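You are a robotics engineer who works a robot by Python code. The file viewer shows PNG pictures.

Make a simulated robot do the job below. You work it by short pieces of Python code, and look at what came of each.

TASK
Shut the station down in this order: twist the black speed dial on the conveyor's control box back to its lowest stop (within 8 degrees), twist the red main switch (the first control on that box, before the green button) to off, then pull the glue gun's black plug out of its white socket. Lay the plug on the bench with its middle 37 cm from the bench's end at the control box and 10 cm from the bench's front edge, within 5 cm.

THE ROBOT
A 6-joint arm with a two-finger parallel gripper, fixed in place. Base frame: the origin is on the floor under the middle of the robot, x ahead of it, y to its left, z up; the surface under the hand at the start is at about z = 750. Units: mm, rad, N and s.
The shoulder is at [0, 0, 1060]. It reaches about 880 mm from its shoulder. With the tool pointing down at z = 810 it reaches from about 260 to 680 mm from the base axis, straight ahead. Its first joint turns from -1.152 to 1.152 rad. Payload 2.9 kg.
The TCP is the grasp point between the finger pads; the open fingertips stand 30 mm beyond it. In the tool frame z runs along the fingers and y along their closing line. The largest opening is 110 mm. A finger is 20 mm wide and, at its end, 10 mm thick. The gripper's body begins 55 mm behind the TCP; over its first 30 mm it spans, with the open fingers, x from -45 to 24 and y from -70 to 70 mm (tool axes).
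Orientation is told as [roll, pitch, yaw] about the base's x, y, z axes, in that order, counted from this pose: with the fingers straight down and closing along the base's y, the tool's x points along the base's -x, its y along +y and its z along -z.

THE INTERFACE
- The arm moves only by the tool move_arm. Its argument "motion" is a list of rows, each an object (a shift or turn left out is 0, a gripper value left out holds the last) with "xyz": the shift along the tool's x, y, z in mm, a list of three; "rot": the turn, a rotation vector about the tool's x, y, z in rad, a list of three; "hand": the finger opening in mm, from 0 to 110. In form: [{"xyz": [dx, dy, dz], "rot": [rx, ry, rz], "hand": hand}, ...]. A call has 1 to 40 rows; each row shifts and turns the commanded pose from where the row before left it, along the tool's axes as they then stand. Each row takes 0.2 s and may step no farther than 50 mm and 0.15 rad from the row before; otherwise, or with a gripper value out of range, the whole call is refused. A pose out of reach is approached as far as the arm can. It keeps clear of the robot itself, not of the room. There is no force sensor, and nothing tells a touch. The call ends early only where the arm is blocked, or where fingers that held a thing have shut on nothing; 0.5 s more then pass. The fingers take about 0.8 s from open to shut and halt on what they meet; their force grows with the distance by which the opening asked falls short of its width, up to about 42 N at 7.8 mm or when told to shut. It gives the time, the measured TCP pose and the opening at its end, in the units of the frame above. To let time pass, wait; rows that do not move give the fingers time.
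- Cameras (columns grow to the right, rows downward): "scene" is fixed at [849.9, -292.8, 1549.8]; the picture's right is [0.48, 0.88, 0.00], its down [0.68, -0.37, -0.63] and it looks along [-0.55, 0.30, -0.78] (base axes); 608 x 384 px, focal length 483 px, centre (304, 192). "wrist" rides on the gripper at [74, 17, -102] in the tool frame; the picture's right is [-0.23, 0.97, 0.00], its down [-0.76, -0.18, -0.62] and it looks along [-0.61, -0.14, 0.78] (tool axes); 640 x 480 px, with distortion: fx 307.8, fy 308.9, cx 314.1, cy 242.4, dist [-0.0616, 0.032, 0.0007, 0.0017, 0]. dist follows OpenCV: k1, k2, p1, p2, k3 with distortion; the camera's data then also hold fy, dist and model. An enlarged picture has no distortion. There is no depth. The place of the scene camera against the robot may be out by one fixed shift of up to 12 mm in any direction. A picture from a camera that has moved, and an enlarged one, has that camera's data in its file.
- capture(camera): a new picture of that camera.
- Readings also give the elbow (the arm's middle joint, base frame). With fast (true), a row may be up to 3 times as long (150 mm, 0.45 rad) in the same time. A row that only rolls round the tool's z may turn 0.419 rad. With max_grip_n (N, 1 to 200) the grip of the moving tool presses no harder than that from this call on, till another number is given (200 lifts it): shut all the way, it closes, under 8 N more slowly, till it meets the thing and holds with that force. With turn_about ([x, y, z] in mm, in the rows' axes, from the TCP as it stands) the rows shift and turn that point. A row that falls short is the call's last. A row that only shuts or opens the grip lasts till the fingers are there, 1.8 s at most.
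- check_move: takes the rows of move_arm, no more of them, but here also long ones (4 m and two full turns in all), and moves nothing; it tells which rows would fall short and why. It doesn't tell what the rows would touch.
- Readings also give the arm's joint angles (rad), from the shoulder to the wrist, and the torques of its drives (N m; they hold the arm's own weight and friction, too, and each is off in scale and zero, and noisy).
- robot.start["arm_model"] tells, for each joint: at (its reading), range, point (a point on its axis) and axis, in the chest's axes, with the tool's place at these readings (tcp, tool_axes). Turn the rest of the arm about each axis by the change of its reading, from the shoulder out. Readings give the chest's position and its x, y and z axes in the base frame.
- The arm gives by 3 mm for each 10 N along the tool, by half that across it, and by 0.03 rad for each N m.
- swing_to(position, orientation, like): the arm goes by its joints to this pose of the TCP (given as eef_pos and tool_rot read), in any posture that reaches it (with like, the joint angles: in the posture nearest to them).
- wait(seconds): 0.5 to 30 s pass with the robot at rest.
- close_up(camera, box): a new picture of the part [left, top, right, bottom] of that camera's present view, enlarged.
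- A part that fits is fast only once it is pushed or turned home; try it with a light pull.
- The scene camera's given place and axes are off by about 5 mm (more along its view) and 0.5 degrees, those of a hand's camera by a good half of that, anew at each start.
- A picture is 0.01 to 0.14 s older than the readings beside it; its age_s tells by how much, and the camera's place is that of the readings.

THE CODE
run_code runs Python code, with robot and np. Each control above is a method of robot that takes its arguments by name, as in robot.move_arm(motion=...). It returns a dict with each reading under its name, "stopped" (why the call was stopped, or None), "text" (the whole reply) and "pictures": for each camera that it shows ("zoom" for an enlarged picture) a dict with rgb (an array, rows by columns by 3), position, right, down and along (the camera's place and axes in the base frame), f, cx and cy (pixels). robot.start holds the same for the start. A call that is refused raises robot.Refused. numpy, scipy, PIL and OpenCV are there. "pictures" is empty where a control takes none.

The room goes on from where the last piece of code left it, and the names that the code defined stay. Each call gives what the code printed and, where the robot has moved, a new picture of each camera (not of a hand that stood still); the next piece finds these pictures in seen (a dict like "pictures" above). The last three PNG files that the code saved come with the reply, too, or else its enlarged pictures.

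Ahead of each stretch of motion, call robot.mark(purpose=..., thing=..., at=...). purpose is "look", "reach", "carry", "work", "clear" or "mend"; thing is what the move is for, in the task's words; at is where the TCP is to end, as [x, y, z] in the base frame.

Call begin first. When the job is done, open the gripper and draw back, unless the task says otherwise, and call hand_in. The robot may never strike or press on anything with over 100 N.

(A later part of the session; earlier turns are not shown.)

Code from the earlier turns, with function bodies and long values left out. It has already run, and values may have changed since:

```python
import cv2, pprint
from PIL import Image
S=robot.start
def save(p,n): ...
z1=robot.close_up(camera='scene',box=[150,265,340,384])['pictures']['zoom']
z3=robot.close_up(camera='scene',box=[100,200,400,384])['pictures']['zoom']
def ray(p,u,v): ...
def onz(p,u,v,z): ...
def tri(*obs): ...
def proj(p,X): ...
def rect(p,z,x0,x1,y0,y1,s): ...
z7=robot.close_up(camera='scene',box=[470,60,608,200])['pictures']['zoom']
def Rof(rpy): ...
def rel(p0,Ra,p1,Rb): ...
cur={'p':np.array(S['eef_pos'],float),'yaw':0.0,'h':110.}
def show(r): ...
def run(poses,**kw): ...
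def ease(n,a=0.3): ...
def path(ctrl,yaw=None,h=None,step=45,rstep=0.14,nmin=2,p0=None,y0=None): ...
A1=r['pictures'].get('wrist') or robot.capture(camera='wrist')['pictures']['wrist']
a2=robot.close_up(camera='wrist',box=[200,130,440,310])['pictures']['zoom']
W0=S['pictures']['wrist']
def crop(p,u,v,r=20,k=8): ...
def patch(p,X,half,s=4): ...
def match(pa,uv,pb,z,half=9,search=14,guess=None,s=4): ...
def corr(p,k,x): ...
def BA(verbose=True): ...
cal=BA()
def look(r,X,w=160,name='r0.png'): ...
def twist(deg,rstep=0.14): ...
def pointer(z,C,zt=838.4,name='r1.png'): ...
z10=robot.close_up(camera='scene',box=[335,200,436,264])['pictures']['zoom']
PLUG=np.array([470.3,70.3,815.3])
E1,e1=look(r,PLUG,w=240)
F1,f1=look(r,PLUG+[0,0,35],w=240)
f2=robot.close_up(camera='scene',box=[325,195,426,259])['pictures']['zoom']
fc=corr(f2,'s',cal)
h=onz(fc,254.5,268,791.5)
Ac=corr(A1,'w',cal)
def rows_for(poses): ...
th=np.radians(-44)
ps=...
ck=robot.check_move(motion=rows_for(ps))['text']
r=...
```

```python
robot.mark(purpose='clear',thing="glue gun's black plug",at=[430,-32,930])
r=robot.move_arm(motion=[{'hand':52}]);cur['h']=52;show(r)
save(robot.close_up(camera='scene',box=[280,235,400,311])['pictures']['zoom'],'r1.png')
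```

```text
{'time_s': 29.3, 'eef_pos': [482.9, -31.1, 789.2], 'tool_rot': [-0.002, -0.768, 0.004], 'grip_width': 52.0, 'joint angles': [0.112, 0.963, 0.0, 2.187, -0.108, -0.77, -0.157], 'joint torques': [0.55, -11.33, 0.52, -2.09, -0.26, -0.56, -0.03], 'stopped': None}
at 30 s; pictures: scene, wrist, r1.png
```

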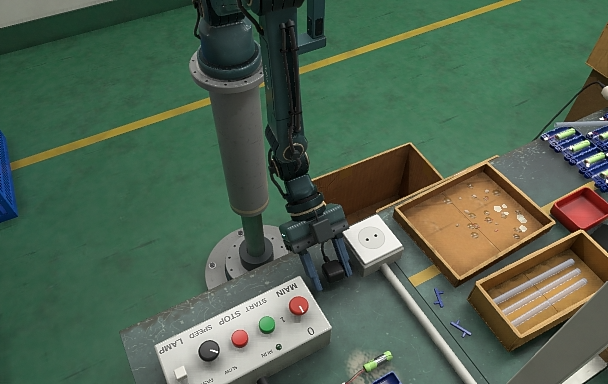

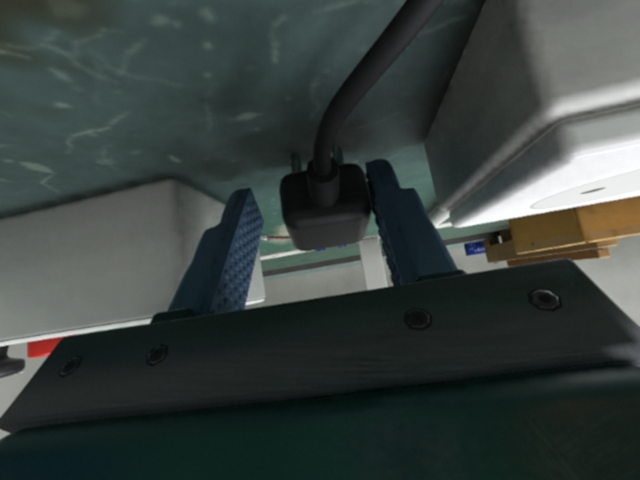

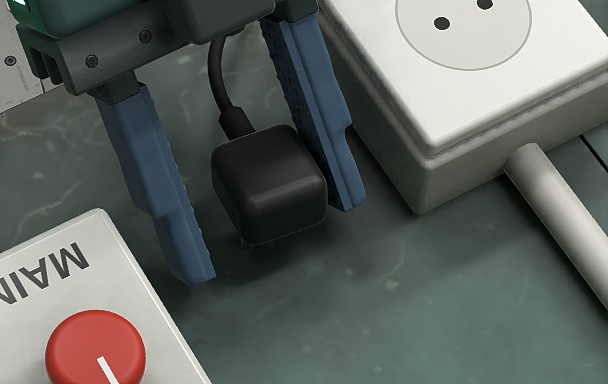

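```python
H1,h1=look(r,[499,-32,773],w=200,name=None)
def bright(p,g=0.55): return Image.fromarray((255*(np.asarray(p['rgb'])/255.)**g).astype(np.uint8))
bright(h1).save('r0.png');bright(H1).save('r2.png')
h2=robot.close_up(camera='scene',box=[285,238,386,302]);print(h2.get('time_s'));h2=h2['pictures']['zoom'];bright(h2).save('r1.png')
```

```text
None
at 30 s; pictures: r0.png, r2.png, r1.png
```

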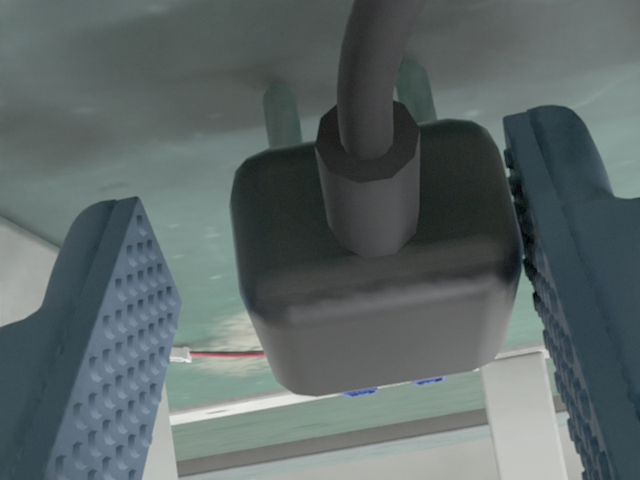

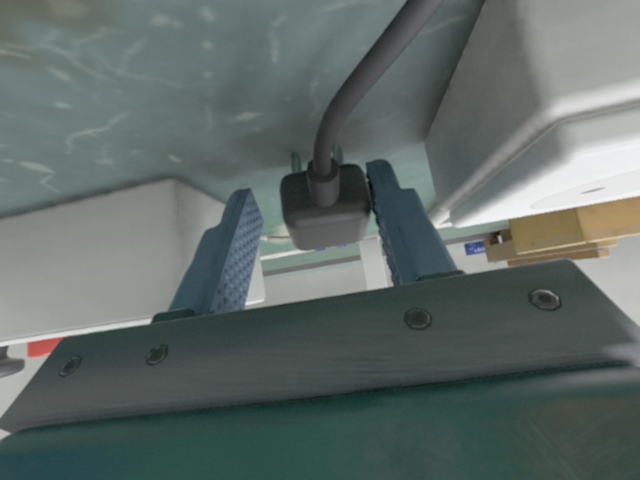

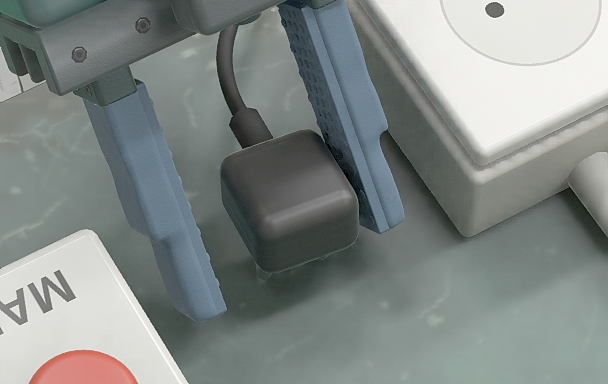

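```python
robot.mark(purpose='clear',thing="glue gun's black plug",at=[465,-32,930])
ps=[(np.array([484,-32,790.5]),th,62),(np.array([483,-32,794]),th,62),(np.array([481,-32,801]),th,62),(np.array([478,-32,812]),th,62),(np.array([475,-32,826]),th,62)]
ps+=path([[466,-32,870],[465,-32,930]],yaw=0.0,h=80,p0=ps[-1][0],y0=th,step=30)
r=run(ps)
I1,i1=look(r,[499,-32,773],w=200,name=None);bright(i1,0.7).save('r0.png')
i2=robot.close_up(camera='scene',box=[270,225,400,307])['pictures']['zoom'];bright(i2,0.7).save('r1.png')
```

```text
{'time_s': 33.4, 'eef_pos': [463.3, -32.7, 930.4], 'tool_rot': [-0.002, -0.004, 0.002], 'grip_width': 79.8, 'joint angles': [0.068, 0.607, 0.0, 1.803, 0.003, 0.728, -0.072], 'joint torques': [0.67, -10.85, 0.49, -4.8, 0.04, 0.01, -0.06], 'stopped': None}
cmd {'p': array([465., -32., 930.]), 'yaw': np.float64(0.0), 'h': 80}
at 33 s; pictures: scene, wrist, r0.png, r1.png
```

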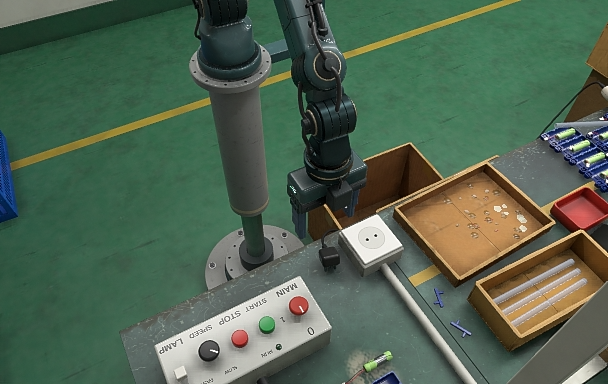

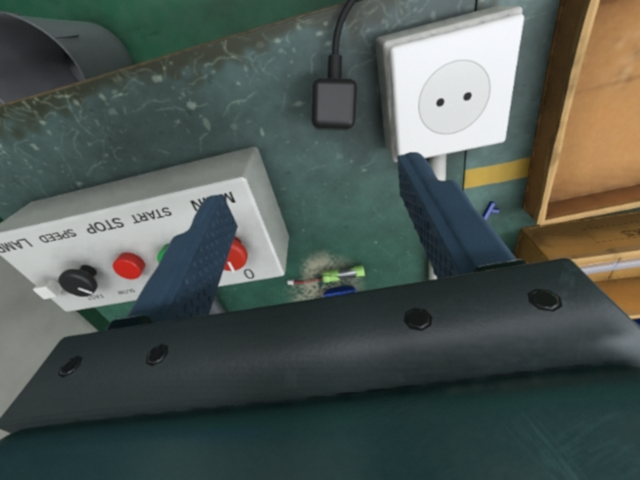

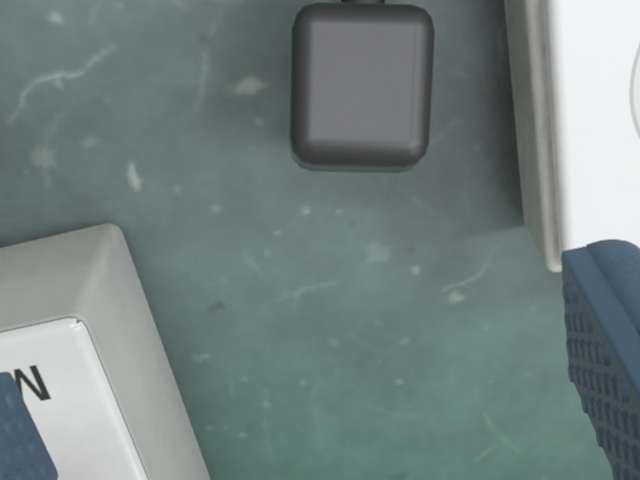

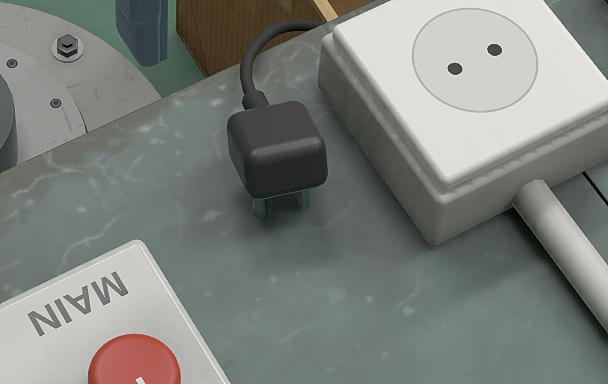

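```python
ic=corr(i2,'s',cal);iw=corr(i1,'w',cal)
print('top centre',tri((ic,275,128),(iw,362,80)))
print('pins',onz(ic,260,215,751),onz(ic,304,205,751))
print('relief end',tri((ic,253,97),(corr(I1,'w',cal),335,56)))
r=robot.wait(seconds=4)
I2,i3=look(r,[460,-25,773],w=200,name=None);bright(i3,0.7).save('r0.png')
i4=robot.close_up(camera='scene',box=[270,225,400,307])['pictures']['zoom'];bright(i4,0.7).save('r1.png')
save(robot.close_up(camera='scene',box=[470,60,608,200])['pictures']['zoom'],'r2.png')
```

```text
top centre (array([456.4, -13.6, 785.7]), [0.3, 0.3])
pins [470.743 -27.937 751.   ] [475.368 -10.019 751.   ]
relief end (array([429.3,  -7. , 766.2]), [0.5, 0.5])
at 37 s; pictures: scene, wrist, r0.png, r1.png, r2.png
```

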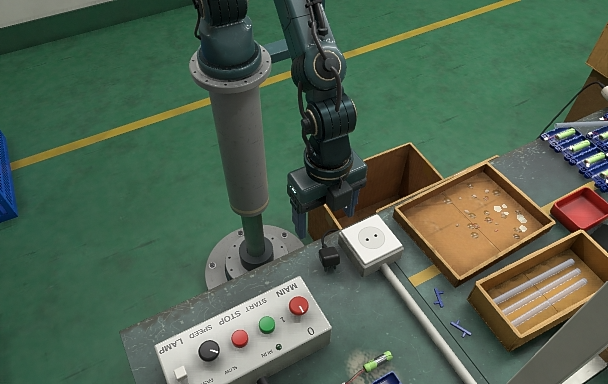

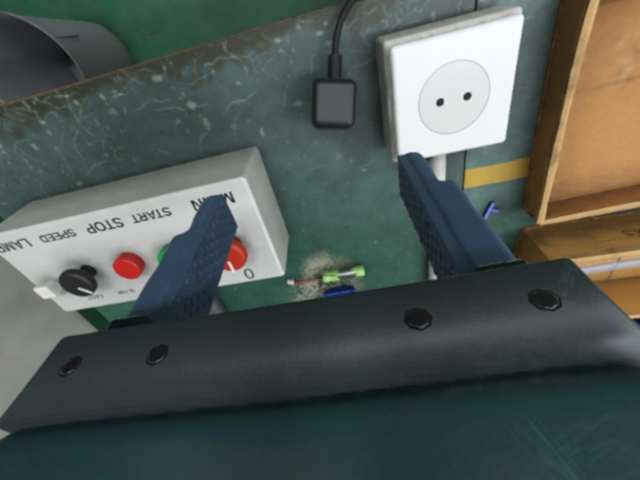

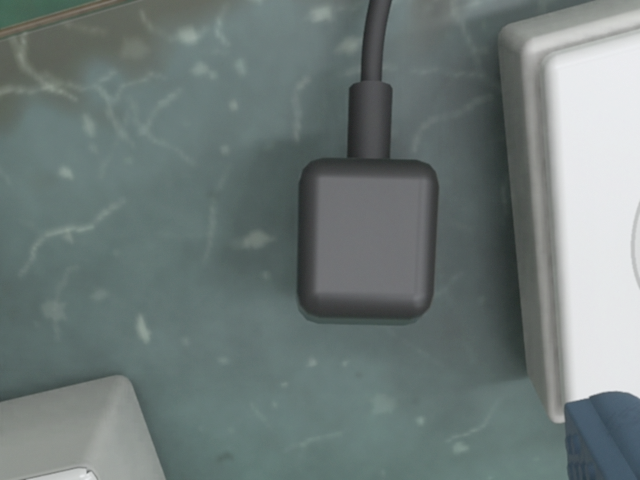

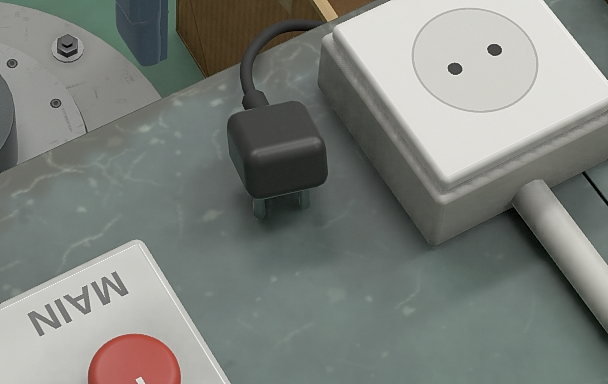

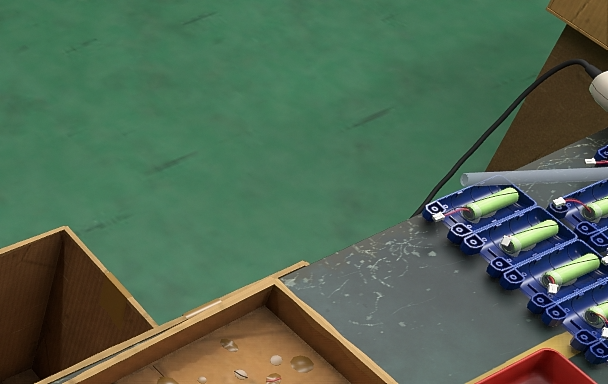

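```python
def gray(p): return cv2.cvtColor(np.asarray(p['rgb']).astype(np.uint8),cv2.COLOR_RGB2GRAY).astype(np.float32)
def shift(a,b):
    M=np.eye(2,3,dtype=np.float32);return cv2.findTransformECC(a,b,M,cv2.MOTION_TRANSLATION)[1][:,2]
print('creep px',shift(gray(i2)[85:225,215:340],gray(i4)[85:225,215:340]),'ref',shift(gray(i2)[20:200,380:560],gray(i4)[20:200,380:560]))
w=corr(i3,'w',cal);s=corr(i4,'s',cal);W=corr(I2,'w',cal)
print('front edge',onz(w,0,31,749.5),onz(w,95,0,749.5),onz(W,200,49,749.5),onz(W,10,102,749.5),onz(s,0,173,749.5),onz(s,200,80,749.5))
print('end',onz(W,97,309,749.5),onz(W,110,321,749.5))
print('silhouette centre',tri((w,367,240),(s,277.5,150)))
print('relief end',tri((w,371,84),(s,253,99)))
for uv in [(247,75),(255,48),(280,29),(320,25)]: print([onz(s,*uv,zz).round(0) for zz in (753,745,735)])
print(onz(w,381,0,754),onz(W,352,0,753))
sc2=robot.capture(camera='scene')['pictures']['scene']
g=robot.close_up(camera='scene',box=[470,60,608,200])['pictures']['zoom'];gc=corr(g,'s',cal)
for uv in [(415,215),(470,150),(530,90),(575,62)]:
    o,d=ray(gc,*uv);print([(o+d*(xx-o[0])/d[0]).round(0) for xx in (380,395,410)])
print('stick end',onz(corr(z7,'s',cal),462,174,790),onz(gc,465,180,790))
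Image.fromarray(np.hstack([np.asarray(z7['rgb'])[:,380:],np.asarray(g['rgb'])[:,380:]]).astype(np.uint8)).resize((912,768)).save('r0.png')
bright(robot.close_up(camera='wrist',box=[260,0,460,150])['pictures']['zoom'],0.7).save('r1.png')
bright(robot.close_up(camera='scene',box=[300,195,420,275])['pictures']['zoom'],0.7).save('r2.png')
```

```text
creep px [-0.008  0.007] ref [-0.003 -0.003]
front edge [399.747 -92.216 749.5  ] [399.154 -67.319 749.5  ] [ 402.208 -108.689  749.5  ] [ 399.73  -288.731  749.5  ] [ 401.856 -110.852  749.5  ] [402.07  -16.914 749.5  ]
end [ 661.556 -401.106  749.5  ] [ 690.459 -400.151  749.5  ]
silhouette centre (array([460.3, -14.1, 775.3]), [0.5, 0.5])
relief end (array([429. ,  -6.7, 764.2]), [0.5, 0.5])
[array([411.,   0., 753.]), array([407.,   3., 745.]), array([402.,   7., 735.])]
[array([401.,  10., 753.]), array([397.,  13., 745.]), array([391.,  17., 735.])]
[array([398.,  25., 753.]), array([394.,  28., 745.]), array([388.,  31., 735.])]
[array([405.,  41., 753.]), array([400.,  44., 745.]), array([394.,  48., 735.])]
[414.386  -0.5   754.   ] [399.379  12.325 753.   ]
[array([380., 637., 703.]), array([395., 608., 730.]), array([410., 578., 758.])]
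[array([380., 670., 767.]), array([395., 640., 792.]), array([410., 609., 817.])]
[array([380., 714., 816.]), array([395., 682., 840.]), array([410., 650., 864.])]
[array([380., 761., 828.]), array([395., 728., 851.]), array([410., 695., 874.])]
stick end [411.644 613.836 790.   ] [418.05  610.474 790.   ]
at 37 s; pictures: r0.png, r1.png, r2.png
```

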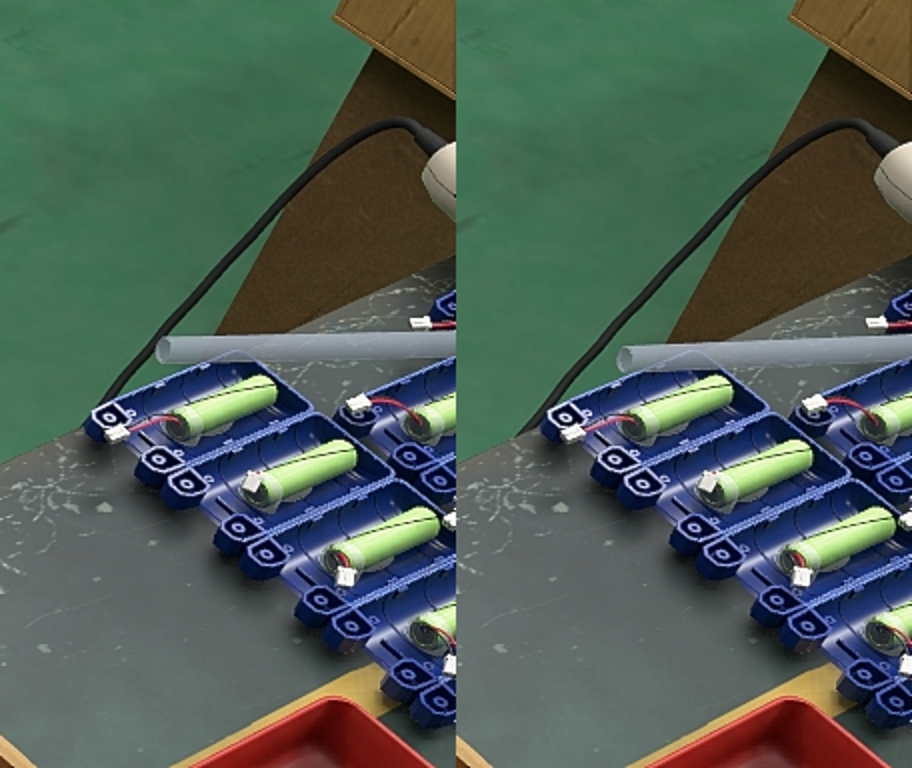

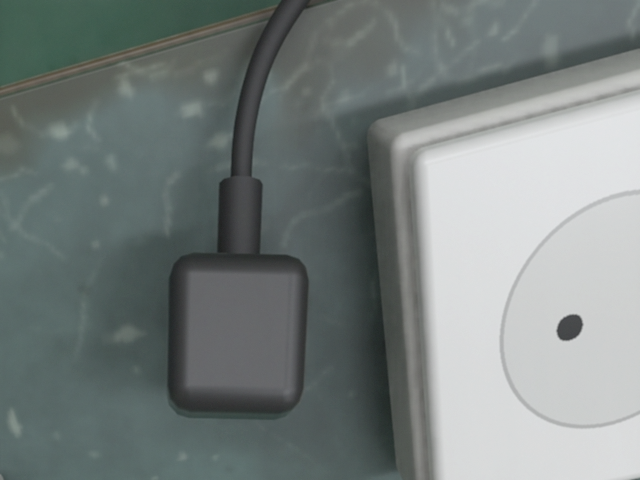

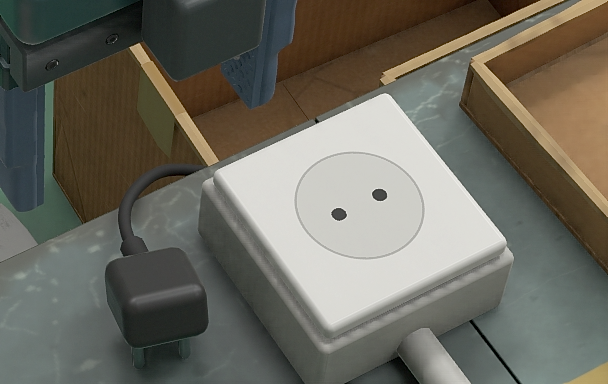

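```python
zf=robot.close_up(camera='scene',box=[150,265,340,384])['pictures']['zoom']
Image.fromarray(np.vstack([rect(corr(z1,'s',cal),838.4,480,610,-360,-85,3),rect(corr(zf,'s',cal),838.4,480,610,-360,-85,3)])).save('r0.png')
Image.fromarray(np.vstack([np.asarray(S['pictures']['scene']['rgb']),np.asarray(robot.capture(camera='scene')['pictures']['scene']['rgb'])]).astype(np.uint8)).save('r1.png')
c=np.array([460.7,-14.5]);print('from front',c[0]-400.3,'from end',c[1]+401.5,'off',np.hypot(c[0]-500.3,c[1]+31.5))
```

```text
from front 60.39999999999998 from end 387.0 off 43.094779266170995
at 37 s; pictures: r0.png, r1.png
```

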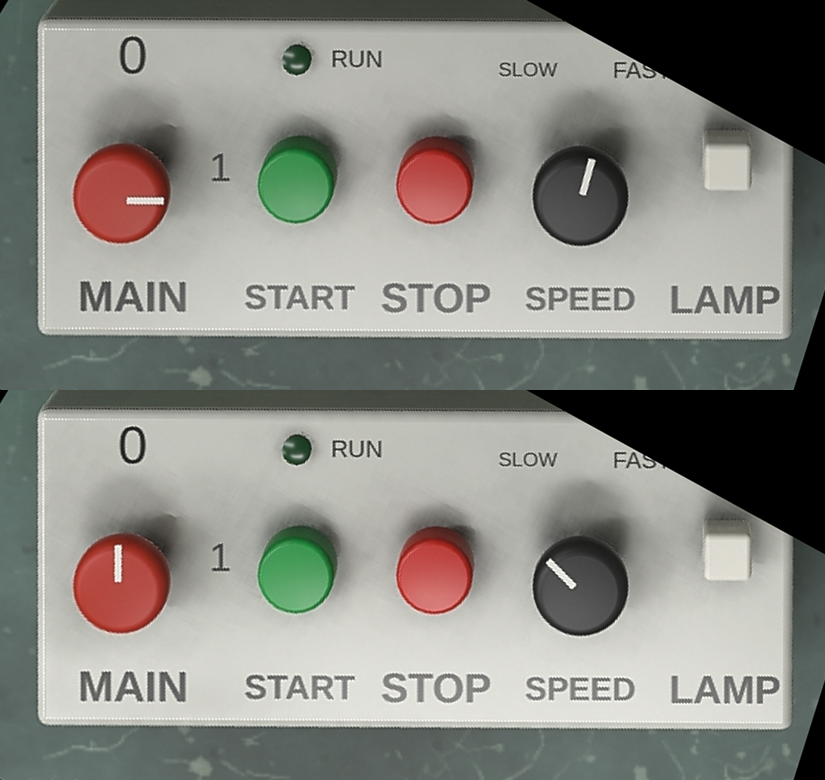

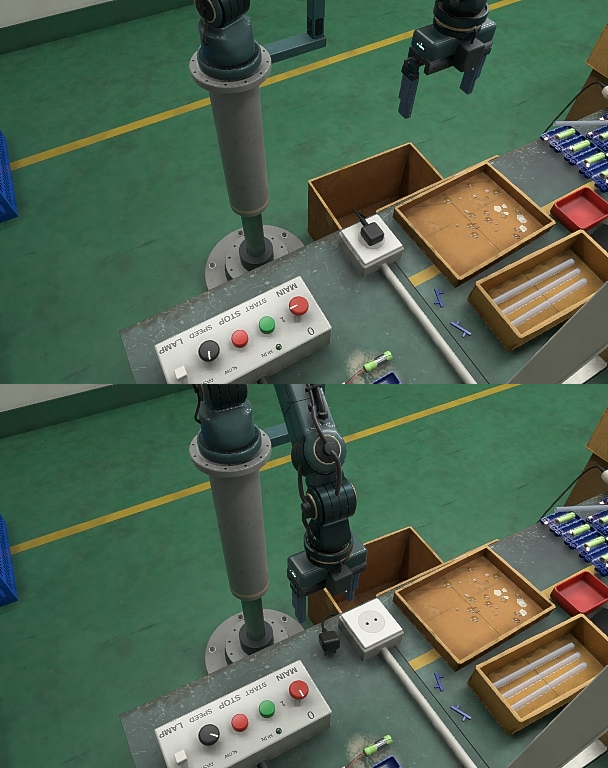

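Request:
hand_in()

```text
Handed in.
```

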